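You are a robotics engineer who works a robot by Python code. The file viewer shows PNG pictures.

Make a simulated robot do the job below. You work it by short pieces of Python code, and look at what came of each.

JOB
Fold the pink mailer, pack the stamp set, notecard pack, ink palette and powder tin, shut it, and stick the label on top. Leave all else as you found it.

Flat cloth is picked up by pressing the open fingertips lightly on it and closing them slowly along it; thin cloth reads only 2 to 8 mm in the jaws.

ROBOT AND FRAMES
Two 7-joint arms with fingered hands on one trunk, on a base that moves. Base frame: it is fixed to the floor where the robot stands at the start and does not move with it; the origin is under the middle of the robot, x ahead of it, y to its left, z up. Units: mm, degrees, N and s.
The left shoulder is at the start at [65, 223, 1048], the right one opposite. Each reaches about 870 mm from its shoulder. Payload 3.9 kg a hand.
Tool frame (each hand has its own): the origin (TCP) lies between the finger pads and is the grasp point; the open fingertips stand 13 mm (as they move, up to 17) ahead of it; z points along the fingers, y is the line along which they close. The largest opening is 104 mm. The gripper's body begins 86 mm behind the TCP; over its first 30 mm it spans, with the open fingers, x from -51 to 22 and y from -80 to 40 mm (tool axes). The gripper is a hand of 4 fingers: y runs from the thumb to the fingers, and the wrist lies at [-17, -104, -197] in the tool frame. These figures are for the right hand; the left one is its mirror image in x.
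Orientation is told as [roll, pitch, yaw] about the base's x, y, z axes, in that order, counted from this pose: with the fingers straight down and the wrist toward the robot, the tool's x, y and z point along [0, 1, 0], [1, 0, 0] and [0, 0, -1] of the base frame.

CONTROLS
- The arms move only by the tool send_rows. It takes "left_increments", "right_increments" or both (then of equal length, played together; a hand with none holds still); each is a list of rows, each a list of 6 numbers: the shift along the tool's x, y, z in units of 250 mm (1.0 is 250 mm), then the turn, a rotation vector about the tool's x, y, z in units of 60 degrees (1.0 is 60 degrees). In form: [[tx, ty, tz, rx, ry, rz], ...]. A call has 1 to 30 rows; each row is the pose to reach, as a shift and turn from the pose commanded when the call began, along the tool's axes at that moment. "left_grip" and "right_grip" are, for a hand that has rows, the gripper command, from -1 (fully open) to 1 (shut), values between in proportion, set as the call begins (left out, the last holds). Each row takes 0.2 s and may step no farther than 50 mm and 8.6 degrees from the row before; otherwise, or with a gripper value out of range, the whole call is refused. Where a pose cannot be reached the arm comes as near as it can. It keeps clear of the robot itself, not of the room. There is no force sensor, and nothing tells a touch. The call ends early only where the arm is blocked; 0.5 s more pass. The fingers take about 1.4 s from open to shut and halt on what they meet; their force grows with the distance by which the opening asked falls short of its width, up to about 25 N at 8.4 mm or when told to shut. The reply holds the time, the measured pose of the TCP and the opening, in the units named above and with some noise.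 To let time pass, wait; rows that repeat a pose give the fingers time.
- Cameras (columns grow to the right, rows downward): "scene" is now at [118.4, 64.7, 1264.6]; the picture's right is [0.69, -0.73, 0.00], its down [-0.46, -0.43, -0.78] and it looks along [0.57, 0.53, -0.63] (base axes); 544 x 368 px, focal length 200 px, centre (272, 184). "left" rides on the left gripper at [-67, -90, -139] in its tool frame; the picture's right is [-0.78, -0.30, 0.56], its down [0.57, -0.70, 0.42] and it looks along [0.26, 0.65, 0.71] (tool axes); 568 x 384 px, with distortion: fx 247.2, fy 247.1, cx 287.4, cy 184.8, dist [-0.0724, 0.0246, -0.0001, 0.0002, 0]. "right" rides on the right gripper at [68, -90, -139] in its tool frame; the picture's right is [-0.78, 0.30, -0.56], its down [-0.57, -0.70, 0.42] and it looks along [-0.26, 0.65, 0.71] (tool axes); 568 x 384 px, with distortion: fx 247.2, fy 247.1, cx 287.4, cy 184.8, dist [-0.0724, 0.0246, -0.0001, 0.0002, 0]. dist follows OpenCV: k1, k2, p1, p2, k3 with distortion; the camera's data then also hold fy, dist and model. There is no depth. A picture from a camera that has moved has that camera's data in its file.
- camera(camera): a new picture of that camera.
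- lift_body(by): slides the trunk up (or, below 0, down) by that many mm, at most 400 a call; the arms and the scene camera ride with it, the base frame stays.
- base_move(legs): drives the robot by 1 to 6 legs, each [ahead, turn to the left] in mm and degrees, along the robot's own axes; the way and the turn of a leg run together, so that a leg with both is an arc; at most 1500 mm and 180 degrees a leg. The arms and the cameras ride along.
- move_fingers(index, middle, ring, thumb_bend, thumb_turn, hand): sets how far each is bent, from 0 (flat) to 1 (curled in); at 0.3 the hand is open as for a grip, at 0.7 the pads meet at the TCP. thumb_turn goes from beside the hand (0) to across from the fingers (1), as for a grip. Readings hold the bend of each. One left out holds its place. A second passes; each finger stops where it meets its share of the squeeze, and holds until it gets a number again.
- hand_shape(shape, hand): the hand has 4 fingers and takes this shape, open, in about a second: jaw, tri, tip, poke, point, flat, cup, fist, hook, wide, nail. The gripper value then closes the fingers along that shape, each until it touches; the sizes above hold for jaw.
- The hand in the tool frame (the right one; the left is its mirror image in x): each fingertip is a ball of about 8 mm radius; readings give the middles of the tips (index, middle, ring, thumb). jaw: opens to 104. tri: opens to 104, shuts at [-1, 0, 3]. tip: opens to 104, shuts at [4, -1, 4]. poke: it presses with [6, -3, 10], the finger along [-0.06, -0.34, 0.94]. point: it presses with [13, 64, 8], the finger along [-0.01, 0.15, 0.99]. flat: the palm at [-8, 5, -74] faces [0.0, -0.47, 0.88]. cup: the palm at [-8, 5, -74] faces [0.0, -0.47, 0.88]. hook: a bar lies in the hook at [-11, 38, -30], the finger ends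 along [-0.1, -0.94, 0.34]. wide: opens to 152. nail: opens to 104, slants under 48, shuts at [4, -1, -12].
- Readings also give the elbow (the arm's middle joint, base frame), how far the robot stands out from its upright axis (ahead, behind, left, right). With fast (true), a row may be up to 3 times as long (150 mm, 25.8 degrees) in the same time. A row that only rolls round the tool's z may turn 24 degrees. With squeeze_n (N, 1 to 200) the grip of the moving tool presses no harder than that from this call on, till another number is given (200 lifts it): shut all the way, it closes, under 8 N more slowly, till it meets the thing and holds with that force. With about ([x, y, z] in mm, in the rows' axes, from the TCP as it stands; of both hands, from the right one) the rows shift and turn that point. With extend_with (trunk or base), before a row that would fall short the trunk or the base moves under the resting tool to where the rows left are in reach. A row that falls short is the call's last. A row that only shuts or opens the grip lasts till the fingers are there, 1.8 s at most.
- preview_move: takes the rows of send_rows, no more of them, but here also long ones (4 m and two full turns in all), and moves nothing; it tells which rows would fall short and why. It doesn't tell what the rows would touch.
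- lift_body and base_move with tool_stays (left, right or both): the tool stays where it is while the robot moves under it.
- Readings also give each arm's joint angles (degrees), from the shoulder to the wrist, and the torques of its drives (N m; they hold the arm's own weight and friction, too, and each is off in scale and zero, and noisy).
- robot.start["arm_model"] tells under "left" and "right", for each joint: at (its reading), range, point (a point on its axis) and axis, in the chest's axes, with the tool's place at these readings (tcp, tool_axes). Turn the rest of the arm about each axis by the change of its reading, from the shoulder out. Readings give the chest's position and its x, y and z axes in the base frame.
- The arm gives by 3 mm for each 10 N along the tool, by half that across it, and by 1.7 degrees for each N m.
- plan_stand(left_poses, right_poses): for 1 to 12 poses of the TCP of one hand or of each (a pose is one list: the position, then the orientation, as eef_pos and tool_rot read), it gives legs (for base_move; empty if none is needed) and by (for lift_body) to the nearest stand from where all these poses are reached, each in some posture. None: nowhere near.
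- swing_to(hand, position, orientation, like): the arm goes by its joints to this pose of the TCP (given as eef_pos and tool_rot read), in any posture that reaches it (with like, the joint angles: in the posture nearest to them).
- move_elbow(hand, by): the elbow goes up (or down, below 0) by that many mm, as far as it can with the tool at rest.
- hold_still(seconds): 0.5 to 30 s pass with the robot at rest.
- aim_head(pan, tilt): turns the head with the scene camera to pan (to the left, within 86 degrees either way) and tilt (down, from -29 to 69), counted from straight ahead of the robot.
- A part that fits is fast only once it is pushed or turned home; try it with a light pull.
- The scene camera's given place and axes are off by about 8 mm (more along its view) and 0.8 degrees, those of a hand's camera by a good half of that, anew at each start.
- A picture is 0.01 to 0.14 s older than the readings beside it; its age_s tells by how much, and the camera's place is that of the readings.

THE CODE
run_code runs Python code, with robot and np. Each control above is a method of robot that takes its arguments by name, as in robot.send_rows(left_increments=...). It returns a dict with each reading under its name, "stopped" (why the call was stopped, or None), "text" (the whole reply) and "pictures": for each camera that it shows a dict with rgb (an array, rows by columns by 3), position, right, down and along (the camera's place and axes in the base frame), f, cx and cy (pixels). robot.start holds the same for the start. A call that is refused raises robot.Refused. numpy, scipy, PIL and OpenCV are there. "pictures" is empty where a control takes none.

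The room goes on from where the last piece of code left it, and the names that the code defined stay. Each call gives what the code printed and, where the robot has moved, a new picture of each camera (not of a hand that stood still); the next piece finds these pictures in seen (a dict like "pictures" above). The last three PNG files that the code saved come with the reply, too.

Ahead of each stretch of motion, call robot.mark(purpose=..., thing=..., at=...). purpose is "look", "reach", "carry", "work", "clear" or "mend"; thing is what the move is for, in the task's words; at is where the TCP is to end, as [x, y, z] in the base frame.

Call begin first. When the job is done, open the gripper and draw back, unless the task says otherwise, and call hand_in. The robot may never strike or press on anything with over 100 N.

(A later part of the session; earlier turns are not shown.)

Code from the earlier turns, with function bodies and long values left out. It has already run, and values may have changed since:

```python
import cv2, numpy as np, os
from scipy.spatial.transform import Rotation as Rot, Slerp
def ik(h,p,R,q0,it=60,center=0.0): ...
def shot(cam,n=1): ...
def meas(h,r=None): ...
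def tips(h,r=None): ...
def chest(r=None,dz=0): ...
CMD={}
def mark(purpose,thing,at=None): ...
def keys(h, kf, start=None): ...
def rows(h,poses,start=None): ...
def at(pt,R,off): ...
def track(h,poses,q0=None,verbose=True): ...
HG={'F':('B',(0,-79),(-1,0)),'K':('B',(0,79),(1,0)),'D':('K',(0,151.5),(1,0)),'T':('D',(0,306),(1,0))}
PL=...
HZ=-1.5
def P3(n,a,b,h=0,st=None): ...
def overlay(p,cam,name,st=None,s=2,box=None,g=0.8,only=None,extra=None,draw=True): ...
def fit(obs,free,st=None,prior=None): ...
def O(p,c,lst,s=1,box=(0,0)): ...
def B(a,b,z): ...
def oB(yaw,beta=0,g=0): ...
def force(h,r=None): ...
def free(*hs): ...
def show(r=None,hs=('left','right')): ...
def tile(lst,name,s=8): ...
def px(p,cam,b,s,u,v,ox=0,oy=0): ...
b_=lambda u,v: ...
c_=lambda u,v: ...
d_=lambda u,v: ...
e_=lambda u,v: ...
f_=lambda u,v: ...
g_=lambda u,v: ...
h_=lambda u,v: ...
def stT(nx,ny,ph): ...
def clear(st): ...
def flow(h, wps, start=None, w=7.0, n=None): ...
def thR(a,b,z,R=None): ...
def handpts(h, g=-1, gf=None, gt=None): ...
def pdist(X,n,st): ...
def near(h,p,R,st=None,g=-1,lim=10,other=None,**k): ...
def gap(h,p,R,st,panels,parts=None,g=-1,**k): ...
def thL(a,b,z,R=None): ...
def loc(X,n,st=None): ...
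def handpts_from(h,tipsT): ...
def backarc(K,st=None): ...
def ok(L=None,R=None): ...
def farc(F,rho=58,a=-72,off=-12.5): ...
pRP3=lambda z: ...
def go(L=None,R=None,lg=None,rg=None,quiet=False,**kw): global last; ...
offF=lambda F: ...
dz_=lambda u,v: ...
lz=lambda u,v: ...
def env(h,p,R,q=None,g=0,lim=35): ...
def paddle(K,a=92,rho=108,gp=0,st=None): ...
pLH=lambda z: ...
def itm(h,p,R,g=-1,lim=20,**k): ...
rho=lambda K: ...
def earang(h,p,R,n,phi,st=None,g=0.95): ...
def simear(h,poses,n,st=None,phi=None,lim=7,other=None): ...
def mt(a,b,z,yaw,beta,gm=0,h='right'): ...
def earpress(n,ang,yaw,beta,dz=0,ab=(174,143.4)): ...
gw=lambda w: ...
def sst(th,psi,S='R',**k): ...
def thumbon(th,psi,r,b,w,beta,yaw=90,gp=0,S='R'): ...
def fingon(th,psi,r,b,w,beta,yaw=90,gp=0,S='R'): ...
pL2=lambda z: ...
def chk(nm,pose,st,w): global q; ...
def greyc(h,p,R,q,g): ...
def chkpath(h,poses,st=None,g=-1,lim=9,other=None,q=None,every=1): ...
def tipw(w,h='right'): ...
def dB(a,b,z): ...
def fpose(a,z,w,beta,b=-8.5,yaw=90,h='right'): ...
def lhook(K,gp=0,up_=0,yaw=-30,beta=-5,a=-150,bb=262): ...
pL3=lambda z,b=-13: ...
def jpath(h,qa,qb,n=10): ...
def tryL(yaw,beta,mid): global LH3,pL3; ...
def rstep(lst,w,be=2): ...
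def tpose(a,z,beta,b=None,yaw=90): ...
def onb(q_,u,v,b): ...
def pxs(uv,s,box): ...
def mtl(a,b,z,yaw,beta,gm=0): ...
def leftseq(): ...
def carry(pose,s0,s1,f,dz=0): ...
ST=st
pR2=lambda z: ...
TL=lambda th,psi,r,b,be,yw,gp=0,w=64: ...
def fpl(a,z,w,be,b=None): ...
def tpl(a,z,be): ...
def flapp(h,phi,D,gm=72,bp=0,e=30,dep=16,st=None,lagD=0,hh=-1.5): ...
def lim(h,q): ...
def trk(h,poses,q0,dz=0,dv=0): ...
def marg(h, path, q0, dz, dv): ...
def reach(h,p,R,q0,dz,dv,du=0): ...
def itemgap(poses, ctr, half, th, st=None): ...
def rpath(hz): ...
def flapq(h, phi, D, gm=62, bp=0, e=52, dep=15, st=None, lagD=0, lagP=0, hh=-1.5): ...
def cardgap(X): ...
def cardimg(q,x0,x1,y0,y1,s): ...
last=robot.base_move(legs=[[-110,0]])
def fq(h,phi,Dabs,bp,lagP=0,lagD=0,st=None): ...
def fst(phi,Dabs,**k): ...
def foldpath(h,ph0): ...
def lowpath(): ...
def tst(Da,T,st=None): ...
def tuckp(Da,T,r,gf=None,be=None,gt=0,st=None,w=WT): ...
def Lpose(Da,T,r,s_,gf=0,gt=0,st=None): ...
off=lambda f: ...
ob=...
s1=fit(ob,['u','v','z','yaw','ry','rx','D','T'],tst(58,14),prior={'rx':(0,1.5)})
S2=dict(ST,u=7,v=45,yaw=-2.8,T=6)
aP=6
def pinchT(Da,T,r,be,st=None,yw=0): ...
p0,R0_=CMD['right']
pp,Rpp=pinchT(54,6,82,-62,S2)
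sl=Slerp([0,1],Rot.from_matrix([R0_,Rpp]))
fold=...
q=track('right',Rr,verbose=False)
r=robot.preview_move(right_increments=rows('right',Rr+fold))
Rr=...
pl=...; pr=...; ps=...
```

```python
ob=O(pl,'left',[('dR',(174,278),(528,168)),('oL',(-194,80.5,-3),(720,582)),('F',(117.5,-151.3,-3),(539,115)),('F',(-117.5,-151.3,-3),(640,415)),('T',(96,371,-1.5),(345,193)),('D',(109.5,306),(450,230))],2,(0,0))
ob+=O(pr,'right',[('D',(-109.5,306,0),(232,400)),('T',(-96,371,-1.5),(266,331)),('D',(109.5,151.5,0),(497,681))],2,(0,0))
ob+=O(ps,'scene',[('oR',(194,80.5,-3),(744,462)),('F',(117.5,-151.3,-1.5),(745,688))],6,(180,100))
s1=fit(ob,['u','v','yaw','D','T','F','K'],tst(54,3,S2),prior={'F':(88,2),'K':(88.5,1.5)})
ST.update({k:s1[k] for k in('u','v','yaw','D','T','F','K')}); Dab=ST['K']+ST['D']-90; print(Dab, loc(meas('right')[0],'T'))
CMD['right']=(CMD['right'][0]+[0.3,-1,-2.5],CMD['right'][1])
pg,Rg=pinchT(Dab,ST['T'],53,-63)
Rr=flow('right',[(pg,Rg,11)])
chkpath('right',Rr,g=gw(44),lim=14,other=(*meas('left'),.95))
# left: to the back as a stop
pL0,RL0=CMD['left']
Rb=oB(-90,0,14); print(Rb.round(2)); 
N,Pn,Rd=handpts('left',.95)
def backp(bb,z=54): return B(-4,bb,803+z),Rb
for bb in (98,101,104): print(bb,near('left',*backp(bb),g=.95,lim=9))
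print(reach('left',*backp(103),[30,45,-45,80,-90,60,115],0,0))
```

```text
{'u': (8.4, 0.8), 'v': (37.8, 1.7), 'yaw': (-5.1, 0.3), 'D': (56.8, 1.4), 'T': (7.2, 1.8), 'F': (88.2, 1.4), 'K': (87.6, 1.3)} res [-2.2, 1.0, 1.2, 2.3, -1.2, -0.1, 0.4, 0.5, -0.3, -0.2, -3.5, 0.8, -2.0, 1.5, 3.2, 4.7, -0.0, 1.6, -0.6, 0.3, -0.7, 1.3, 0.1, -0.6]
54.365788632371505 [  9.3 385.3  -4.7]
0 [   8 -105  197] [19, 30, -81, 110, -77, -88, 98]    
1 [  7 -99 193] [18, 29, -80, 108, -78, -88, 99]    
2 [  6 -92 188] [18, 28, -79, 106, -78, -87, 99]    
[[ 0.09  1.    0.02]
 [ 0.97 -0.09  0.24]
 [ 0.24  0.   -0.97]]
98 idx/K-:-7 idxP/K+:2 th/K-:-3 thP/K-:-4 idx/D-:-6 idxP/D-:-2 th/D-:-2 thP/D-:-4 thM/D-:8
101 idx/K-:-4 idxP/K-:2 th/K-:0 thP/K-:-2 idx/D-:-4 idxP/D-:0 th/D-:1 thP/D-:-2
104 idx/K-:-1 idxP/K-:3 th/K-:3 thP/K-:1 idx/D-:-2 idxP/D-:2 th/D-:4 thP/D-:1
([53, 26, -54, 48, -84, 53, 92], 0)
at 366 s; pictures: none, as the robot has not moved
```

```python
mark('reach','tuck flap of the mailer',pg)
go(R=Rr,quiet=True); go(R=[Rr[-1]]*4,rg=1,squeeze_n=22); print(loc(tips('right'),'T').tolist(),last['right_fingertips'],force('left'))
sl=Slerp([0,1],Rot.from_matrix([RL0,Rb])); S_=lambda f:sl(f).as_matrix()
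L=keys('left',[(1,pL0,RL0),(2,pL0-RL0[:,2]*10+[1,0,-1],RL0),(4,pL0-RL0[:,2]*44+[-10,0,0],S_(.03)),(7,B(-184,-76,935),S_(.25)),(11,B(-186,30,945),S_(.65)),(14,B(-140,118,925),S_(.9)),(18,B(-30,128,882),Rb),(20,B(-5,118,860),Rb),(22,*backp(105.5))])
chkpath('left',L,g=[gw(22)]*8+[.95]*14,lim=16,other=(*meas('right'),.95))
print(ok(L=L))
pl=shot('left',3); pr=shot('right',3)
overlay(pl,'left','l.png',s=2,only=['dR','B','oL','D','T','F']); overlay(pr,'right','r.png',s=2,only=['F','B','oL','D','T'])
```

```text
t 370.2 stopped: None
  right [  5.9 -53.1 991. ] err [-0.3  1.7 -0. ] [-0.1 -0.2  0.1] w 0.0 q [20, 28, -81, 106, -76, -89, 99] F [-1.1  0.1  0.1]
[[-2.9, 356.5, -12.2], [16.8, 356.2, -10.9], [35.9, 360.3, -13.5], [6.1, 358.4, 1.5]] [[8.4, 9.4, 4.2], [-11.3, 8.0, 4.5], [-30.4, 10.6, 0.5], [-0.5, -4.3, 2.0]] [-1.5 -1.9  1.2]
0 [-101  -42  104] [11, 66, -50, 108, -139, -17, 115] rng/D+:6 rng/T+:10 rngP/T+:12 rng/dL+:15 th/dL-:1 thP/dL-:8   
1 [-101  -52  105] [10, 67, -50, 109, -137, -18, 112] rng/D+:10 rng/T+:13 rngP/T+:15 rng/dL+:15 th/dL-:1 thP/dL-:12   
2 [-105  -71  109] [8, 70, -50, 112, -133, -19, 109] th/dL-:11   
3 [-115  -86  114] [7, 74, -50, 115, -131, -20, 108]    
4 [-138  -85  120] [11, 81, -53, 117, -129, -19, 115] rng/T+:14 rngP/T+:14   
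5 [-168  -82  127] [19, 89, -59, 118, -131, -20, 127]    
6 [-184  -76  132] [29, 93, -66, 118, -137, -18, 140]    
7 [-185  -60  136] [49, 93, -81, 119, -148, -12, 160]    
8 [-186  -32  139] [84, 87, -115, 113, -144, -14, 168]    
9 [-186    0  141] [107, 71, -142, 103, -128, -24, 170]    
10 [-186   30  142] [109, 63, -145, 97, -120, -25, 170]    
11 [-178   64  139] [108, 56, -145, 92, -114, -25, 170]    
12 [-161  100  131] [107, 49, -145, 86, -107, -23, 170]    
13 [-140  118  122] [106, 44, -145, 83, -102, -21, 170]    
14 [-114  120  113] [106, 40, -145, 82, -98, -20, 170]    
15 [-82 123 102] [106, 35, -145, 79, -94, -20, 170]    
16 [-52 126  90] [105, 30, -145, 77, -89, -19, 170]    
17 [-30 128  79] [104, 26, -145, 75, -86, -18, 170]    
18 [-14 125  66] [103, 23, -145, 73, -85, -18, 170]    
19 [ -5 118  57] [102, 22, -145, 72, -84, -18, 170] idx/K-:12 idxP/K-:14 thP/K-:15 idx/D-:13 idxP/D-:14 thP/D-:15   
20 [ -4 112  55] [102, 22, -145, 73, -84, -18, 170] idx/K-:6 idxP/K-:8 th/K-:11 thP/K-:8 idx/D-:6 idxP/D-:7 th/D-:12 thP/D-:8   
21 [ -4 106  54] [102, 22, -145, 74, -84, -18, 170] idx/K-:-0 idxP/K-:4 th/K-:5 thP/K-:2 idx/D-:-0 idxP/D-:3 th/D-:6 thP/D-:2 thM/D-:13   
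steps {'left': (np.float64(40.5), np.float64(6.2))} 22
left hand would fall short: row 11, 12, 13, 14, 15, 16, 17, 18, 19, 20, 21, 22 (row 11: joint 3, 7 at its end (1 is at the shoulder); short by 19.0 mm and 4.0 degrees; another posture of the arm reaches the last pose; with extend_with the robot looks for a place from which the rows are in reach)
left fingertips at the last pose, as now bent (base frame): [[680.0, 570.0, 851.0], [676.0, 587.0, 856.0], [671.0, 604.0, 865.0], [665.0, 572.0, 854.0]]
False
at 370 s; pictures: scene, right, l.png, r.png
```

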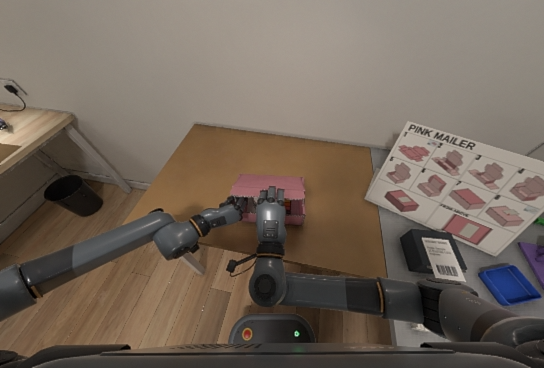

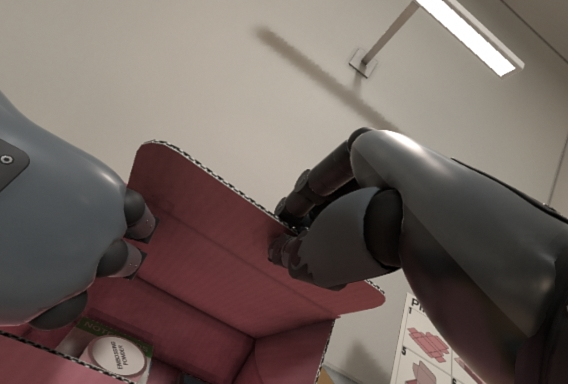

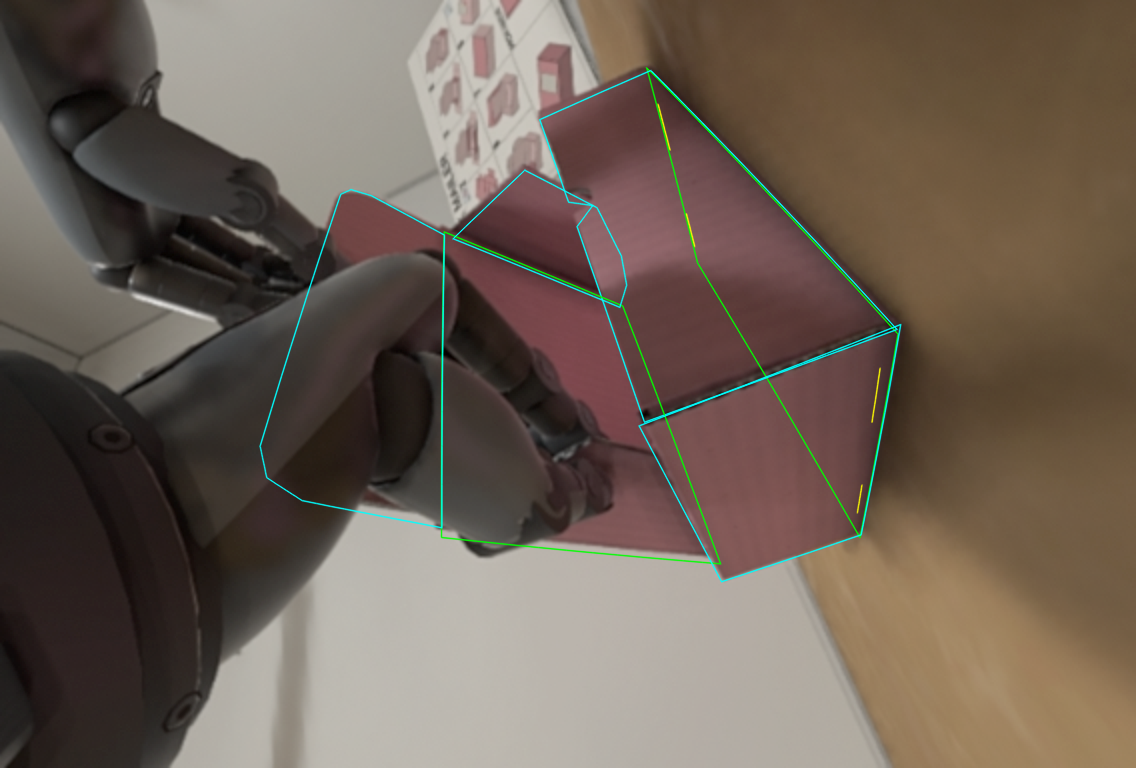

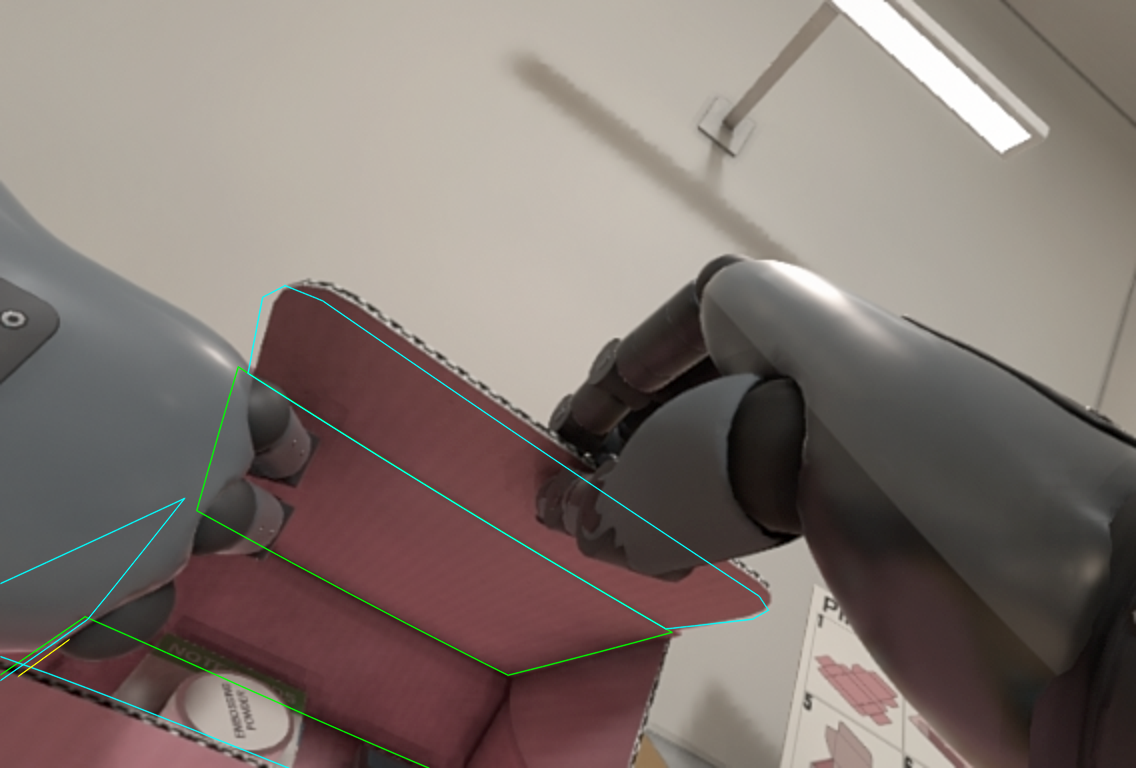

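```python
c,A=chest(); qa=track('left',L[:3],verbose=False); print(qa.round())
qb,e=ik('left',A.T@(B(-30,128,882)-c),A.T@Rb,[45,35,-45,55,-86,55,95],it=40); print(qb.round(),e)
n=16; J=jpath('left',qa,qb,n)
for p,R in J[::2]: print(loc(p,'B').round(),R[:,2].round(2),R[:,1].round(2))
for (am,bm) in ((-175,-72),):
    P=keys('left',[(1,pL0,RL0),(2,L[1][0],RL0),(3,L[2][0],RL0),(4,L[3][0],RL0),(7,B(am,bm,922),RL0),(11,B(-182,25,915),RL0),(15,B(-135,120,900),RL0),(19,B(-30,128,880),RL0),(21,B(-5,118,860),RL0),(23,backp(105.5)[0],RL0)])
    L2=L[:3]+[(P[3+i][0],J[i][1]) for i in range(n)]+[(p,Rb) for p,R in P[19:]]
    chkpath('left',L2,g=[gw(22)]*8+[.95]*15,lim=16,other=(*meas('right'),.95))
    print(ok(L=L2))
```

```text
[   8.   70.  -50.  112. -133.  -19.  109.]
[ 55.  24. -47.  42. -86.  59.  88.] 0.007932857990853128
[-118.  -41.   95.] [ 0.1   0.95 -0.3 ] [ 0.99 -0.08  0.07]
[-140.   13.   70.] [-0.02  0.92 -0.4 ] [ 1.    0.02 -0.  ]
[-152.   57.   52.] [-0.11  0.86 -0.51] [ 0.99  0.09 -0.05]
[-154.   90.   40.] [-0.16  0.77 -0.61] [ 0.99  0.13 -0.09]
[-143.  114.   34.] [-0.17  0.67 -0.72] [ 0.99  0.13 -0.11]
[-120.  128.   36.] [-0.15  0.56 -0.81] [ 0.99  0.1  -0.11]
[-89. 134.  46.] [-0.09  0.44 -0.89] [ 1.    0.04 -0.09]
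[-50. 132.  66.] [-0.02  0.31 -0.95] [ 1.   -0.04 -0.03]
0 [-101  -42  104] [11, 66, -50, 108, -139, -17, 115] rng/D+:6 rng/T+:10 rngP/T+:12 rng/dL+:15 th/dL-:1 thP/dL-:8   
1 [-101  -52  105] [10, 67, -50, 109, -137, -18, 112] rng/D+:10 rng/T+:13 rngP/T+:15 rng/dL+:15 th/dL-:1 thP/dL-:12   
2 [-105  -71  109] [8, 70, -50, 112, -133, -19, 109] th/dL-:11   
3 [-115  -86  114] [0, 70, -43, 117, -126, -13, 100]    
4 [-136  -85  117] [-5, 71, -37, 118, -120, -9, 95]    
5 [-162  -80  118] [-8, 73, -32, 119, -115, -5, 93]    
6 [-175  -72  119] [-12, 68, -25, 118, -111, 4, 89]    
7 [-176  -56  118] [-13, 57, -16, 117, -116, 18, 89] rngP/T+:12   
8 [-178  -30  117] [-8, 51, -15, 114, -120, 28, 93] palm/T+:15 midP/T+:10 rngP/T-:13   
9 [-180   -2  114] [0, 49, -16, 109, -121, 35, 96] idxP/D+:13 palm/D-:15 midP/D-:9 idxP/T+:12 palm/T-:15 midP/T-:10 idxP/dL-:10 midP/dL-:9   
10 [-182   25  112] [7, 47, -17, 103, -120, 40, 97] idxP/D-:5 palm/D-:10 idxP/T-:12 palm/T-:15 idxP/dL-:3 palm/dL-:9   
11 [-179   53  109] [14, 45, -20, 96, -119, 45, 98] idxP/D-:13 palm/D-:16 idxP/dL-:13 palm/dL-:16   
12 [-168   83  105] [22, 42, -22, 87, -117, 49, 97]    
13 [-153  109  101] [29, 38, -25, 78, -115, 52, 96]    
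14 [-135  120   97] [34, 35, -26, 71, -112, 55, 95]    
15 [-111  122   93] [38, 32, -28, 66, -110, 58, 95]    
16 [-81 124  88] [42, 28, -29, 59, -108, 61, 94]    
17 [-52 127  83] [46, 23, -30, 51, -106, 63, 92]    
18 [-30 128  77] [50, 19, -31, 42, -102, 65, 87]    
19 [-14 125  66] [50, 17, -32, 40, -103, 63, 87]    
20 [ -5 118  57] [49, 17, -33, 42, -103, 62, 88] idx/K-:12 idxP/K-:14 thP/K-:15 idx/D-:13 idxP/D-:14 thP/D-:15   
21 [ -4 112  55] [48, 18, -34, 44, -103, 61, 89] idx/K-:6 idxP/K-:8 th/K-:11 thP/K-:8 idx/D-:6 idxP/D-:7 th/D-:12 thP/D-:8   
22 [ -4 106  54] [47, 19, -35, 47, -102, 61, 91] idx/K-:-0 idxP/K-:4 th/K-:5 thP/K-:2 idx/D-:-0 idxP/D-:3 th/D-:6 thP/D-:2 thM/D-:13   
steps {'left': (np.float64(32.7), np.float64(5.0))} 23
every row is in reach
left fingertips at the last pose, as now bent (base frame): [[680.0, 570.0, 851.0], [676.0, 587.0, 856.0], [671.0, 604.0, 865.0], [665.0, 572.0, 854.0]]
True
at 370 s; pictures: scene
```

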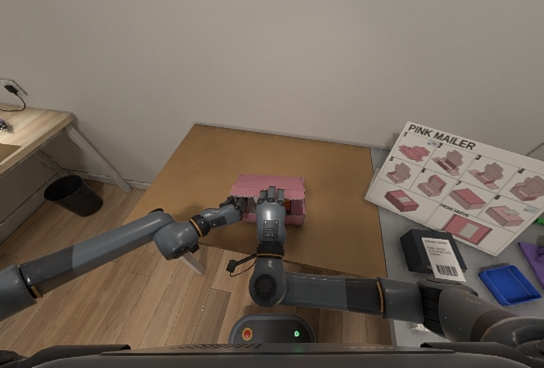

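```python
P=keys('left',[(1,pL0,RL0),(2,L[1][0],RL0),(3,L[2][0],RL0),(4,L[3][0],RL0),(7,B(-188,-72,922),RL0),(11,B(-204,25,915),RL0),(15,B(-145,126,900),RL0),(19,B(-30,130,880),RL0),(21,B(-5,119,859),RL0)])
L2=L[:3]+[(P[3+i][0],J[i][1]) for i in range(n)]+[(p,Rb) for p,R in P[19:]]
print([near('left',p,R,g=.95,lim=14) for p,R in L2[6:]])
if ok(L=L2):
    mark('clear','left dust flap',L2[6][0]); go(L=L2[:7],lg=gw(22),quiet=True)
    mark('reach','back wall of the mailer, as a stop',backp(105)[0]); go(L=L2[7:],lg=1); show(hs=('right',))
    ps=shot('scene',4); pl=shot('left',3); pr=shot('right',3)
    overlay(ps,'scene','s.png',s=6,box=(180,100,380,270),only=['B','F','D','T'])
    overlay(pl,'left','l.png',s=2,only=['dL','B','oL','oR','D','T','K']); overlay(pr,'right','r.png',s=2,only=['F','B','oL','D','T','dL'])
```

```text
['', '', '', '', '', '', '', '', '', '', '', '', '', '', 'idx/K-:13 idxP/K-:14 idx/D-:13 idxP/D-:14']
steps {'left': (np.float64(35.6), np.float64(5.0))} 21
every row is in reach
left fingertips at the last pose, as now bent (base frame): [[674.0, 583.0, 853.0], [670.0, 599.0, 859.0], [666.0, 616.0, 867.0], [660.0, 584.0, 856.0]]
t 376.4 stopped: None
  left [ 14.3 155.1 860.9] err [ 0.4 -1.7  1.9] [0.  0.2 0.2] w 0.1 q [53, 22, -46, 42, -90, 57, 90] F [-0.1 -0.4 -0.8]
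t 376.4 stopped: None
  right [  5.9 -53.4 991.4] err [-0.3  1.4  0.4] [-0.1 -0.3  0.2] w 0.0 q [20, 29, -81, 107, -76, -89, 99] F [-0.4  0.3 -0.9]
at 377 s; pictures: scene, left, s.png, l.png, r.png
```

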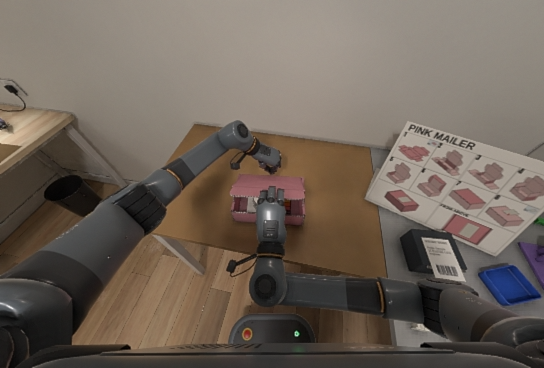

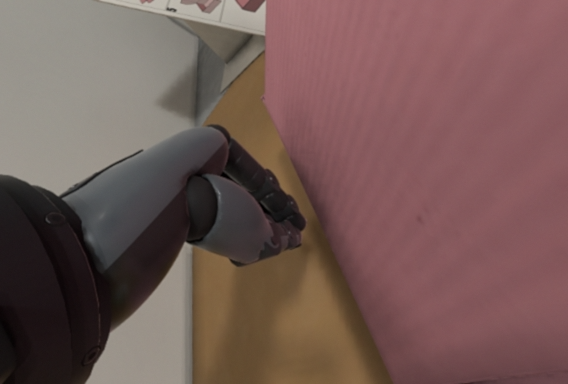

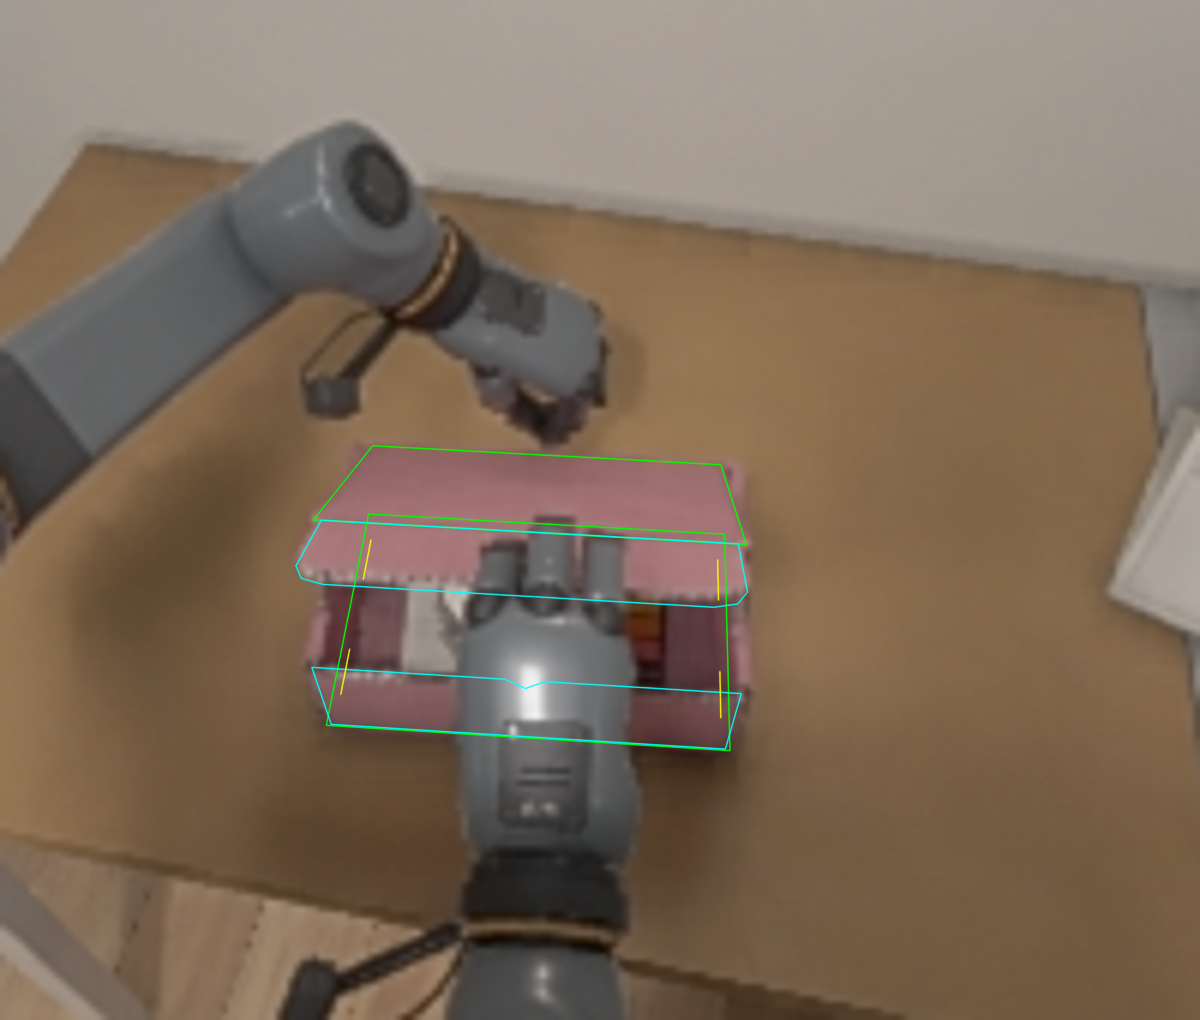

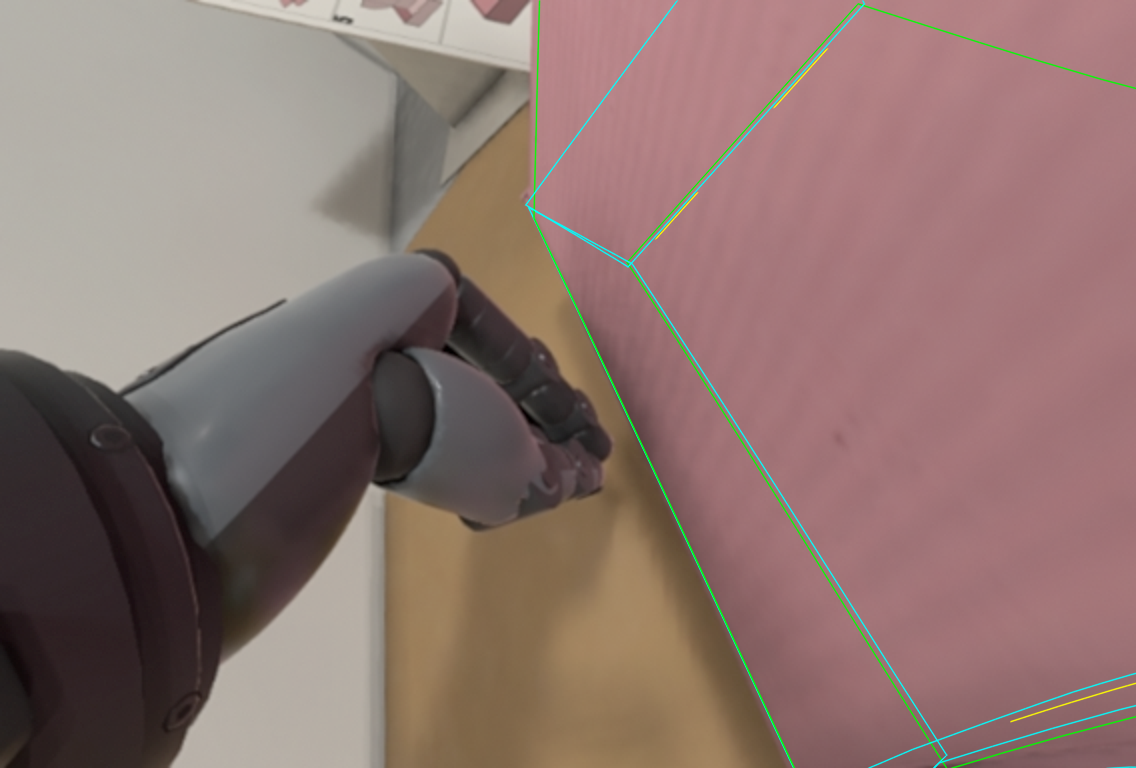

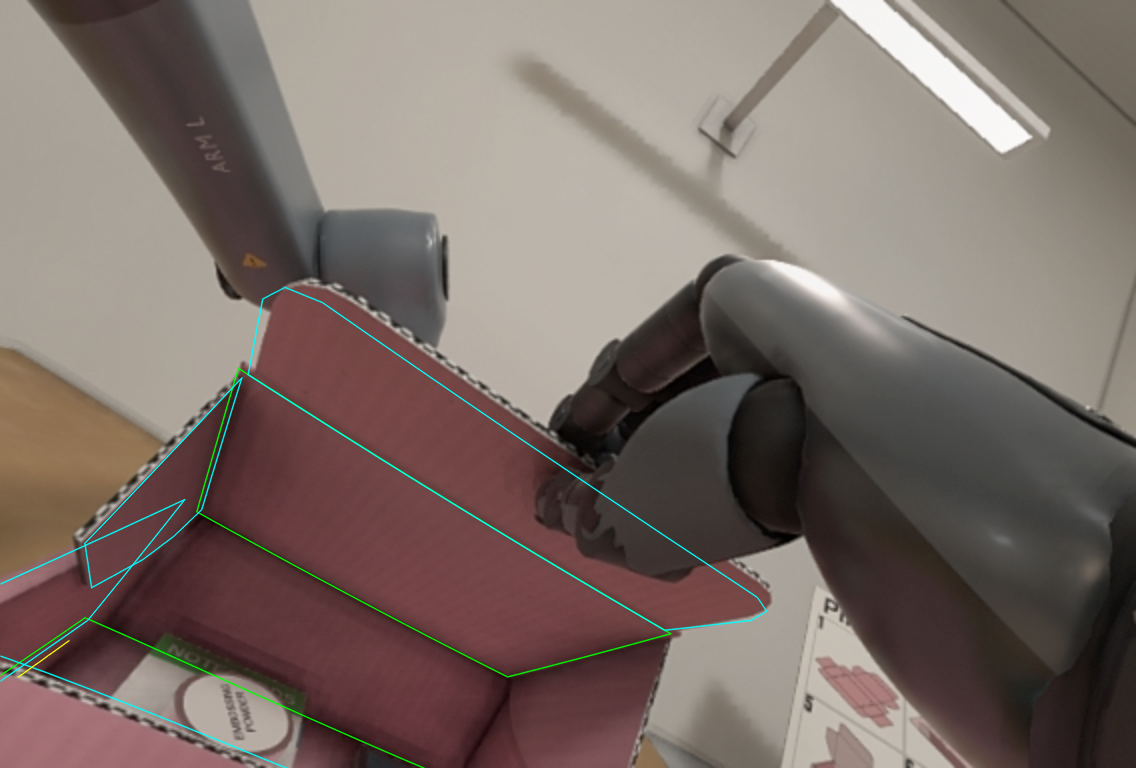

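```python
def pinchR(Da,T,be,rad=0,r=53):
    p,R=pinchT(Da,T,r,be); s=tst(Da,T); d=P3('D',aP,151.5,0,s)-p; return p+d/np.linalg.norm(d)*rad,R
par=[(54.4,7.5,-69,0),(54.4,8.5,-75,0),(54.4,10,-81,1),(54.4,13,-86,3),(54.4,18,-90,4),(54.4,25,-93,5),(54.4,33,-94,5)]
Rr=[pinchR(*a) for a in par]; L=[(B(-4,112,857),Rb),backp(107)]
chkpath('right',Rr[-1:],st=tst(57,28),g=.95,lim=12,q=track('right',Rr,verbose=False))
if ok(L=L,R=Rr):
    mark('work','fold the tuck flap of the mailer',Rr[-1][0])
    go(L=L,R=Rr); st=tst(54.4,30); print(loc(tips('right'),'T',st).tolist(),last['right_fingertips'])
    ps=shot('scene',4); pl=shot('left',3); pr=shot('right',3)
    overlay(ps,'scene','s.png',st=st,s=6,box=(180,100,380,270),only=['B','F','D','T'])
    overlay(pl,'left','l.png',st=st,s=2,only=['dL','B','oL','oR','D','T','K']); overlay(pr,'right','r.png',st=st,s=2,only=['F','B','oL','D','T','dL'])
```

```text
0 [  6 -95 161] [19, 21, -78, 76, -107, -99, 121] idx/T-:2 mid/T-:2 rng/T-:2 th/T+:-2 thP/T+:9   
steps {'left': (np.float64(7.3), np.float64(0.0)), 'right': (np.float64(7.3), np.float64(6.0))} 7
every row is in reach
left fingertips at the last pose, as now bent (base frame): [[682.0, 573.0, 851.0], [675.0, 589.0, 856.0], [670.0, 606.0, 863.0], [673.0, 577.0, 855.0]]
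right fingertips at the last pose, as now bent (base frame): [[743.0, 392.0, 975.0], [760.0, 397.0, 975.0], [779.0, 400.0, 975.0], [750.0, 394.0, 961.0]]
t 381.4 stopped: None
  left [ 12.4 143.9 858. ] err [-1.5 -0.9  1. ] [ 0.1  0.3 -0. ] w 0.1 q [51, 23, -47, 47, -90, 57, 91] F [-0.8 -7.4  1.3]
  right [  4.8 -58.5 967.9] err [-1.2 -1.1  3.6] [ 0.2 -0.6  0.2] w 0.0 q [23, 22, -83, 77, -103, -101, 120] F [ 0.2  7.2 -4.5]
[[-3.1, 357.3, -11.0], [15.6, 356.1, -10.9], [34.3, 360.5, -11.5], [4.8, 356.8, 3.3]] [[7.9, 10.3, 3.5], [-10.8, 9.8, 4.5], [-29.5, 11.0, 0.2], [0.1, -4.0, 1.5]]
at 382 s; pictures: scene, right, left, s.png, l.png, r.png
```

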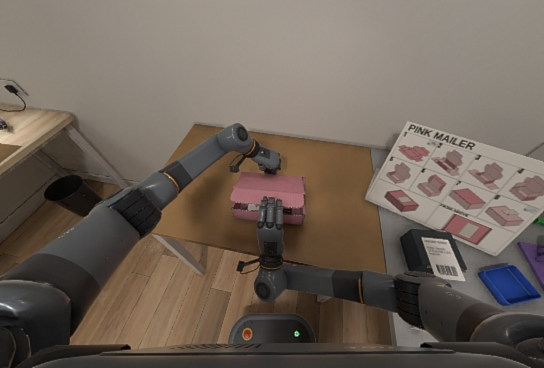

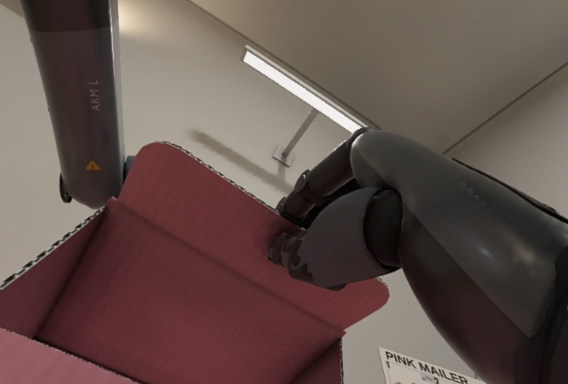

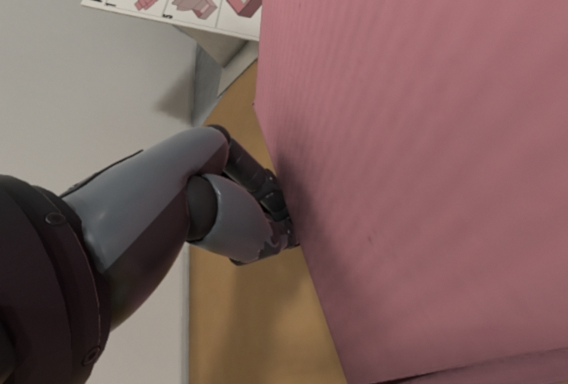

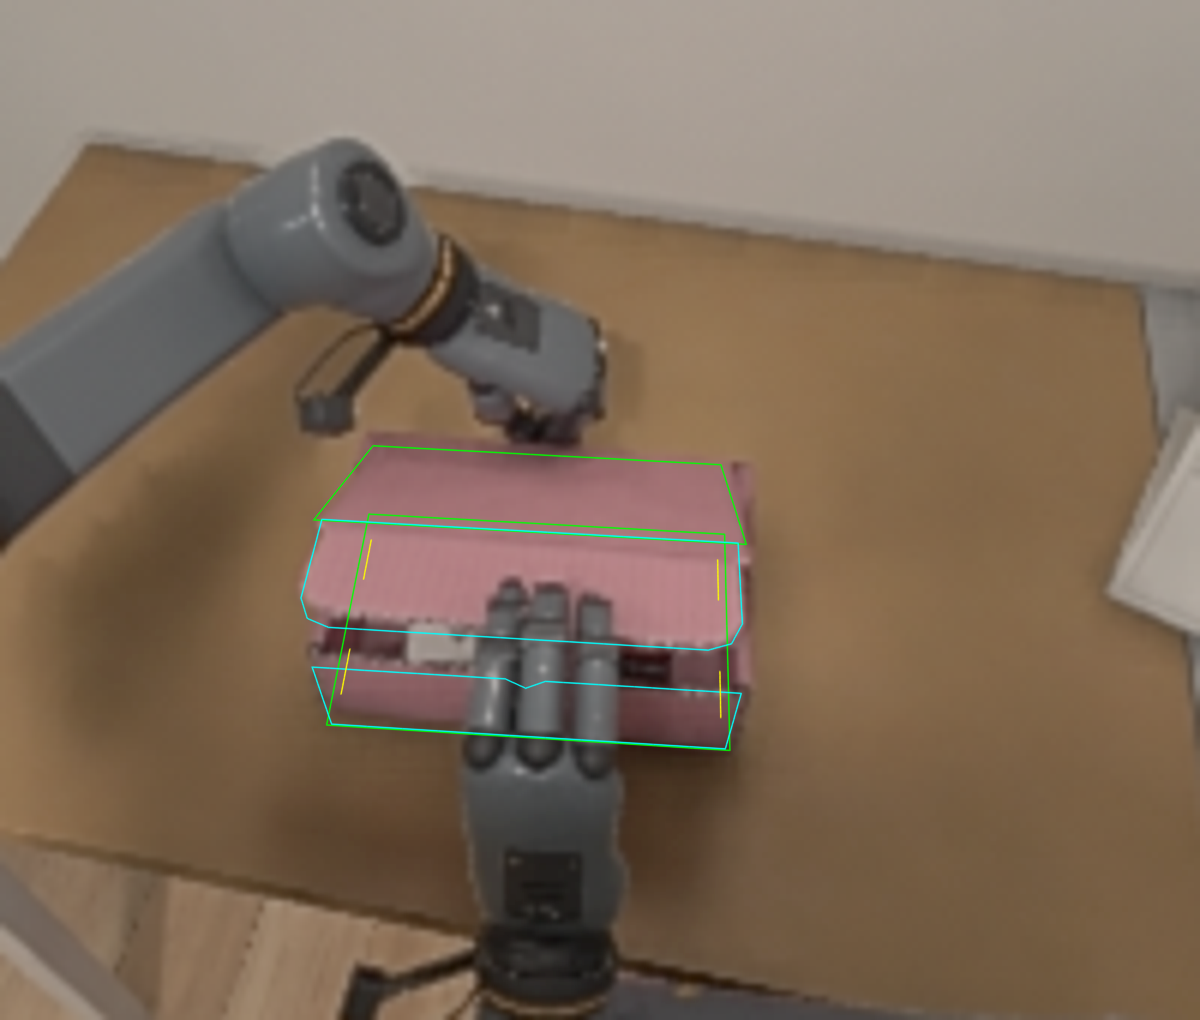

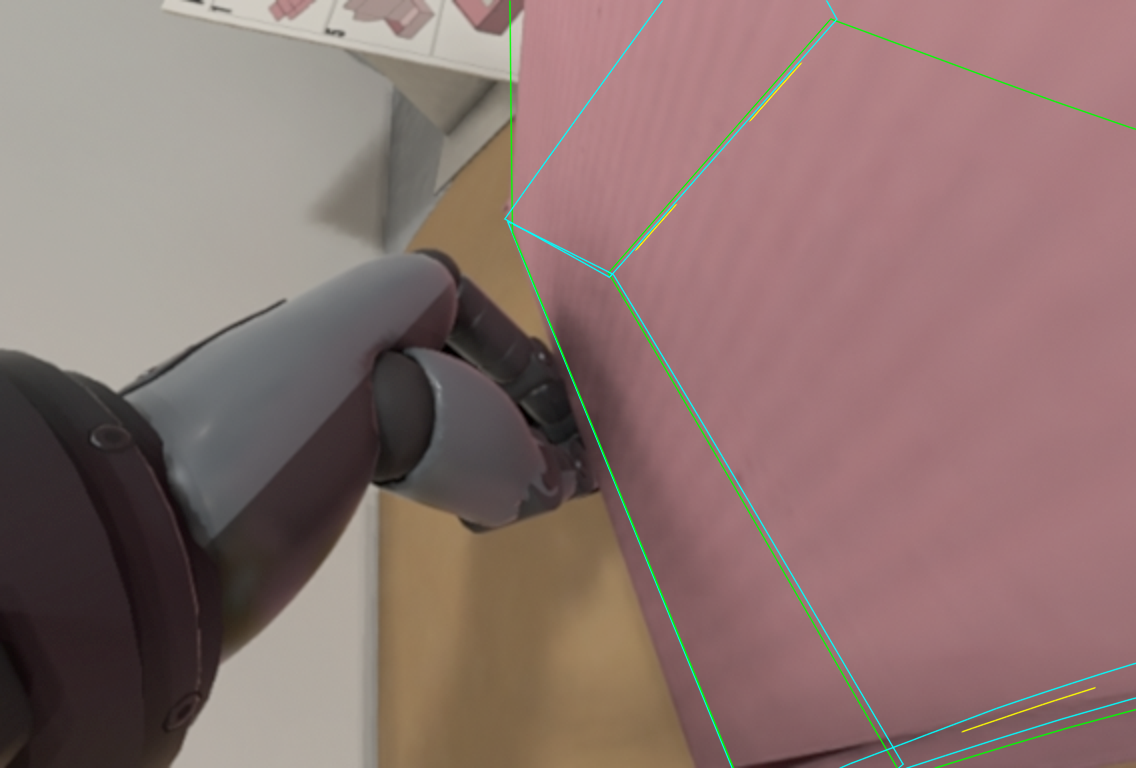

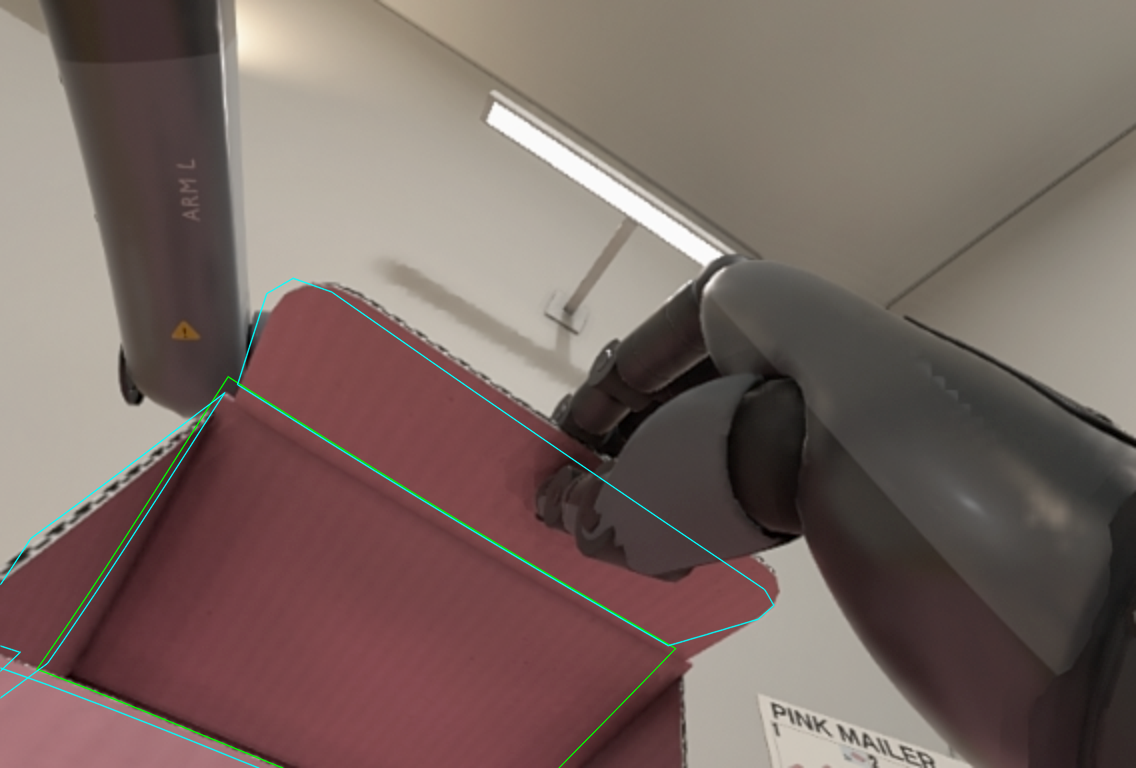

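```python
ob=O(pr,'right',[('D',(-109.5,306,0),(226,394)),('D',(109.5,306,0),(689,664)),('T',(-96,371,-1.5),(305,285)),('T',(100,369,-1.5),(778,585))],2,(0,0))
ob+=O(pl,'left',[('D',(-109.5,151.5,-3),(700,778)),('oR',(194,80.5,-3),(505,207))],2,(0,0))
ob+=O(ps,'scene',[('oR',(194,80.5,-3),(753,464)),('oL',(-194,80.5,-3),(361,434)),('D',(109.5,306,-3),(750,556)),('D',(-109.5,306,-3),(316,523)),('F',(117.5,-151.3,-1.5),(742,693)),('F',(-117.5,-151.3,-1.5),(316,650))],6,(180,100))
s1=fit(ob,['u','v','yaw','D','T','K'],tst(57,22),prior={'K':(88,1.5)})
print(loc(tips('right'),'T',s1).tolist(),loc(tips('left'),'B',s1).tolist())
overlay(ps,'scene','s.png',st=s1,s=6,box=(180,100,380,270),only=['B','F','D','T','oR','oL']); overlay(pr,'right','r.png',st=s1,s=2,only=['F','B','oL','D','T','dL'])
```

```text
{'u': (13.1, 0.4), 'v': (41.2, 1.2), 'yaw': (-7.7, 0.3), 'D': (57.3, 1.2), 'T': (22.1, 1.7), 'K': (89.3, 1.0)} res [-1.7, -0.4, -0.8, -2.4, 2.3, -1.2, 2.7, 4.7, -1.5, 0.9, -1.5, -1.1, 0.0, 0.4, 1.2, -0.3, -0.1, -0.2, 0.7, -1.4, 0.0, 0.8, -0.0, 0.8, 0.9]
[[-3.1, 357.4, -10.8], [15.5, 355.4, -11.0], [34.4, 359.0, -11.3], [4.9, 355.1, 3.3]] [[-9.2, 96.2, 48.9], [-10.8, 113.2, 53.8], [-10.2, 131.3, 61.5], [-18.2, 103.1, 52.4]]
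at 382 s; pictures: s.png, r.png
```

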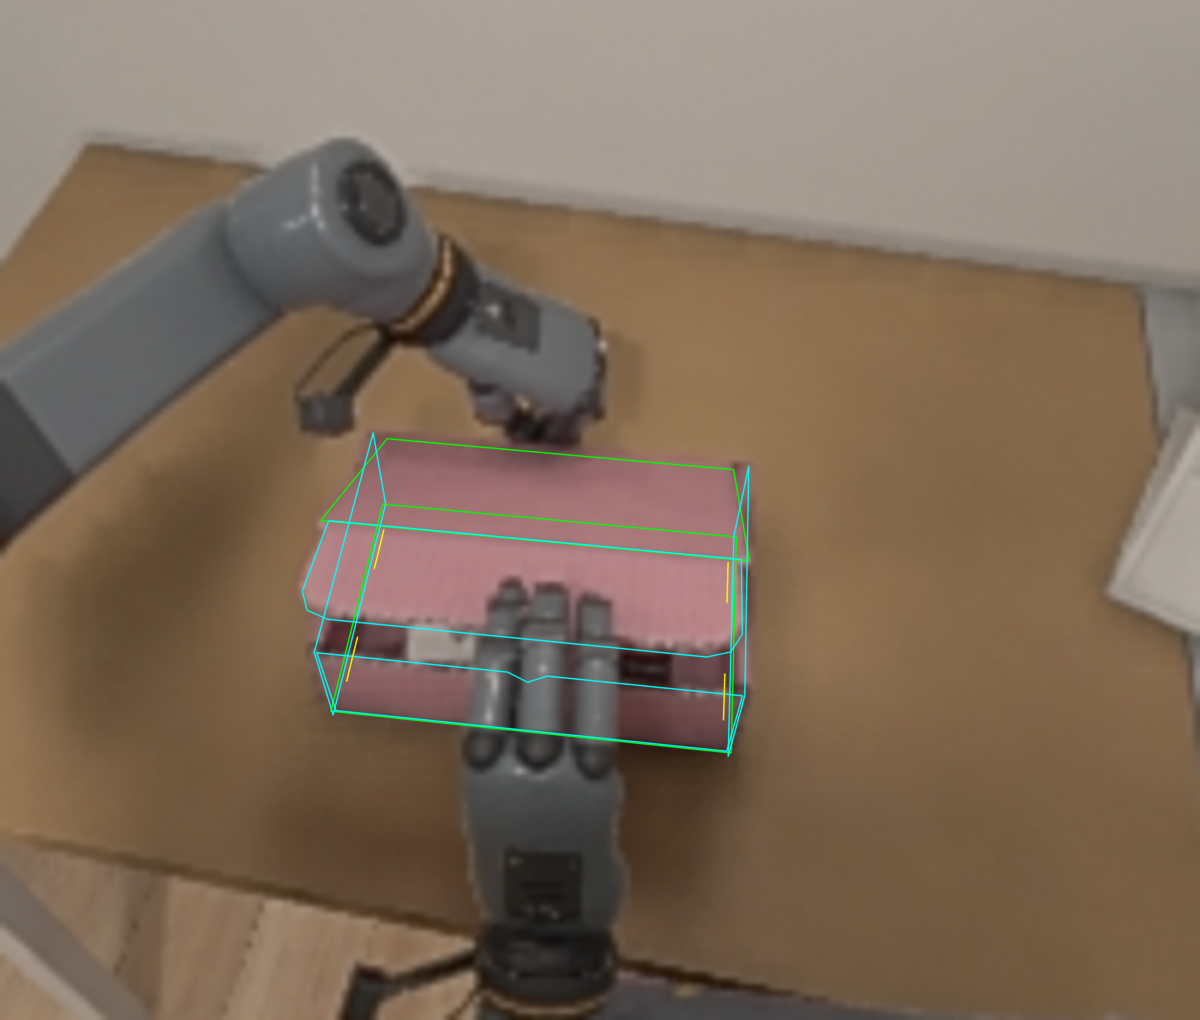

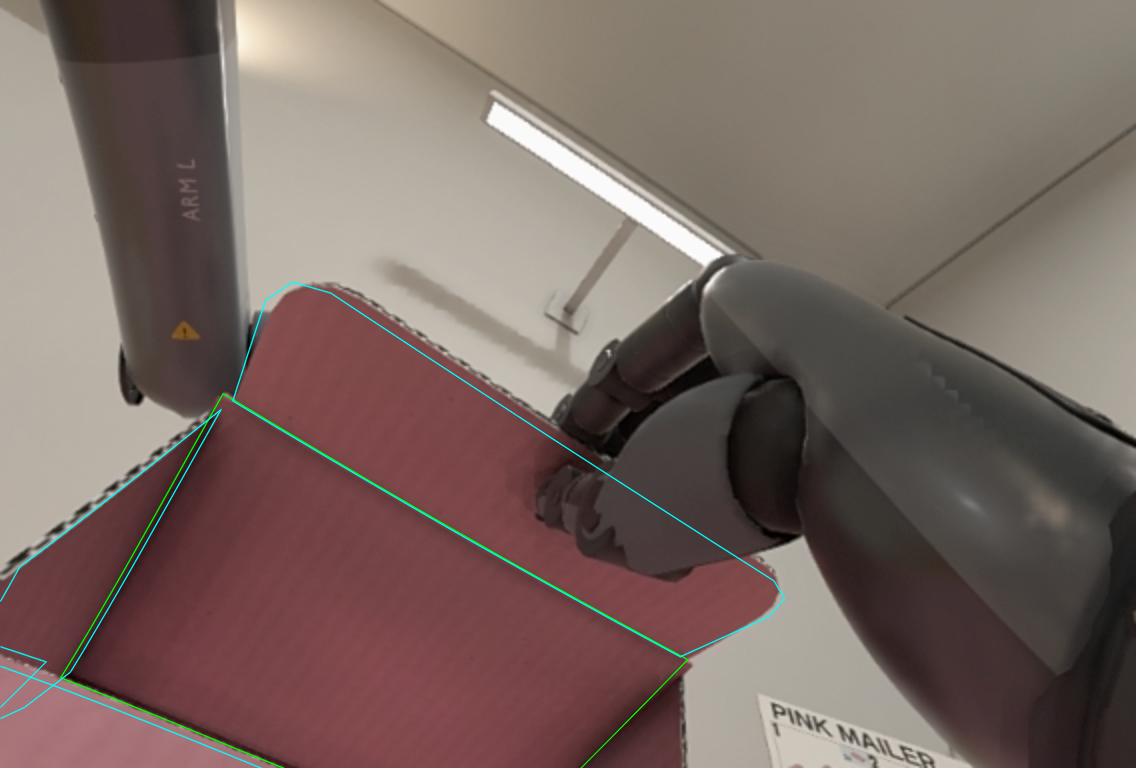

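```python
print(PL); print(HG,HZ)
pS=shot('scene',4); pR=shot('right',4); pL=shot('left',4)
overlay(pS,'scene','a.png',st=s1,s=4,box=(150,90,400,290),draw=False)
overlay(pR,'right','b.png',st=s1,s=2,only=['D','T','F'])
overlay(pL,'left','c.png',st=s1,s=2,only=['D','T','K'])
show()
```

```text
{'B': [(-120, -79), (120, -79), (120, 79), (-120, 79)], 'F': [(-117.5, -79), (117.5, -79), (117.5, -151.3), (11, -151.3), (0, -141.7), (-11, -151.3), (-117.5, -151.3)], 'K': [(-117.5, 79), (117.5, 79), (117.5, 151.5), (-117.5, 151.5)], 'D': [(-109.5, 151.5), (109.5, 151.5), (109.5, 306), (-109.5, 306)], 'T': [(-105.5, 306), (105.5, 306), (105.5, 357), (100, 369), (89, 373.5), (-89, 373.5), (-100, 369), (-105.5, 357)], 'eFL': [(-117.5, -82), (-193, -82), (-193, -135), (-168, -146), (-117.5, -148.5)], 'eKL': [(-117.5, 82), (-193, 82), (-193, 135), (-168, 146), (-117.5, 148.5)], 'dL': [(-109.5, 154), (-130, 162), (-150, 182), (-174, 221), (-174, 278), (-109.5, 299)], 'oL': [(-120, -80.5), (-194, -80.5), (-194, 80.5), (-120, 80.5)], 'sL': [(-194, -76.5), (-201, -76.5), (-201, 76.5), (-194, 76.5)], 'iL': [(-201, -76.5), (-272.5, -73.3), (-272.5, 73.3), (-201, 76.5)], 'eFR': [(117.5, -82), (193, -82), (193, -135), (168, -146), (117.5, -148.5)], 'eKR': [(117.5, 82), (193, 82), (193, 135), (168, 146), (117.5, 148.5)], 'dR': [(109.5, 154), (130, 162), (150, 182), (174, 221), (174, 278), (109.5, 299)], 'oR': [(120, -80.5), (194, -80.5), (194, 80.5), (120, 80.5)], 'sR': [(194, -76.5), (201, -76.5), (201, 76.5), (194, 76.5)], 'iR': [(201, -76.5), (272.5, -73.3), (272.5, 73.3), (201, 76.5)]}
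{'F': ('B', (0, -79), (-1, 0)), 'K': ('B', (0, 79), (1, 0)), 'D': ('K', (0, 151.5), (1, 0)), 'T': ('D', (0, 306), (1, 0)), 'eFL': ('F', (-117.5, 0), (0, 1)), 'eKL': ('K', (-117.5, 0), (0, 1)), 'dL': ('D', (-109.5, 0), (0, 1)), 'oL': ('B', (-120, 0), (0, 1)), 'sL': ('oL', (-194, 0), (0, 1)), 'iL': ('sL', (-201, 0), (0, 1)), 'eFR': ('F', (117.5, 0), (0, -1)), 'eKR': ('K', (117.5, 0), (0, -1)), 'dR': ('D', (109.5, 0), (0, -1)), 'oR': ('B', (120, 0), (0, -1)), 'sR': ('oR', (194, 0), (0, -1)), 'iR': ('sR', (201, 0), (0, -1))} -1.5
t 381.4 stopped: None
  left [ 12.4 143.9 858. ] err [-1.5 -0.9  1. ] [ 0.1  0.3 -0. ] w 0.1 q [51, 23, -47, 47, -90, 57, 91] F [-0.8 -7.4  1.3]
  right [  4.8 -58.5 967.9] err [-1.2 -1.1  3.6] [ 0.2 -0.6  0.2] w 0.0 q [23, 22, -83, 77, -103, -101, 120] F [ 0.2  7.2 -4.5]
at 385 s; pictures: a.png, b.png, c.png
```

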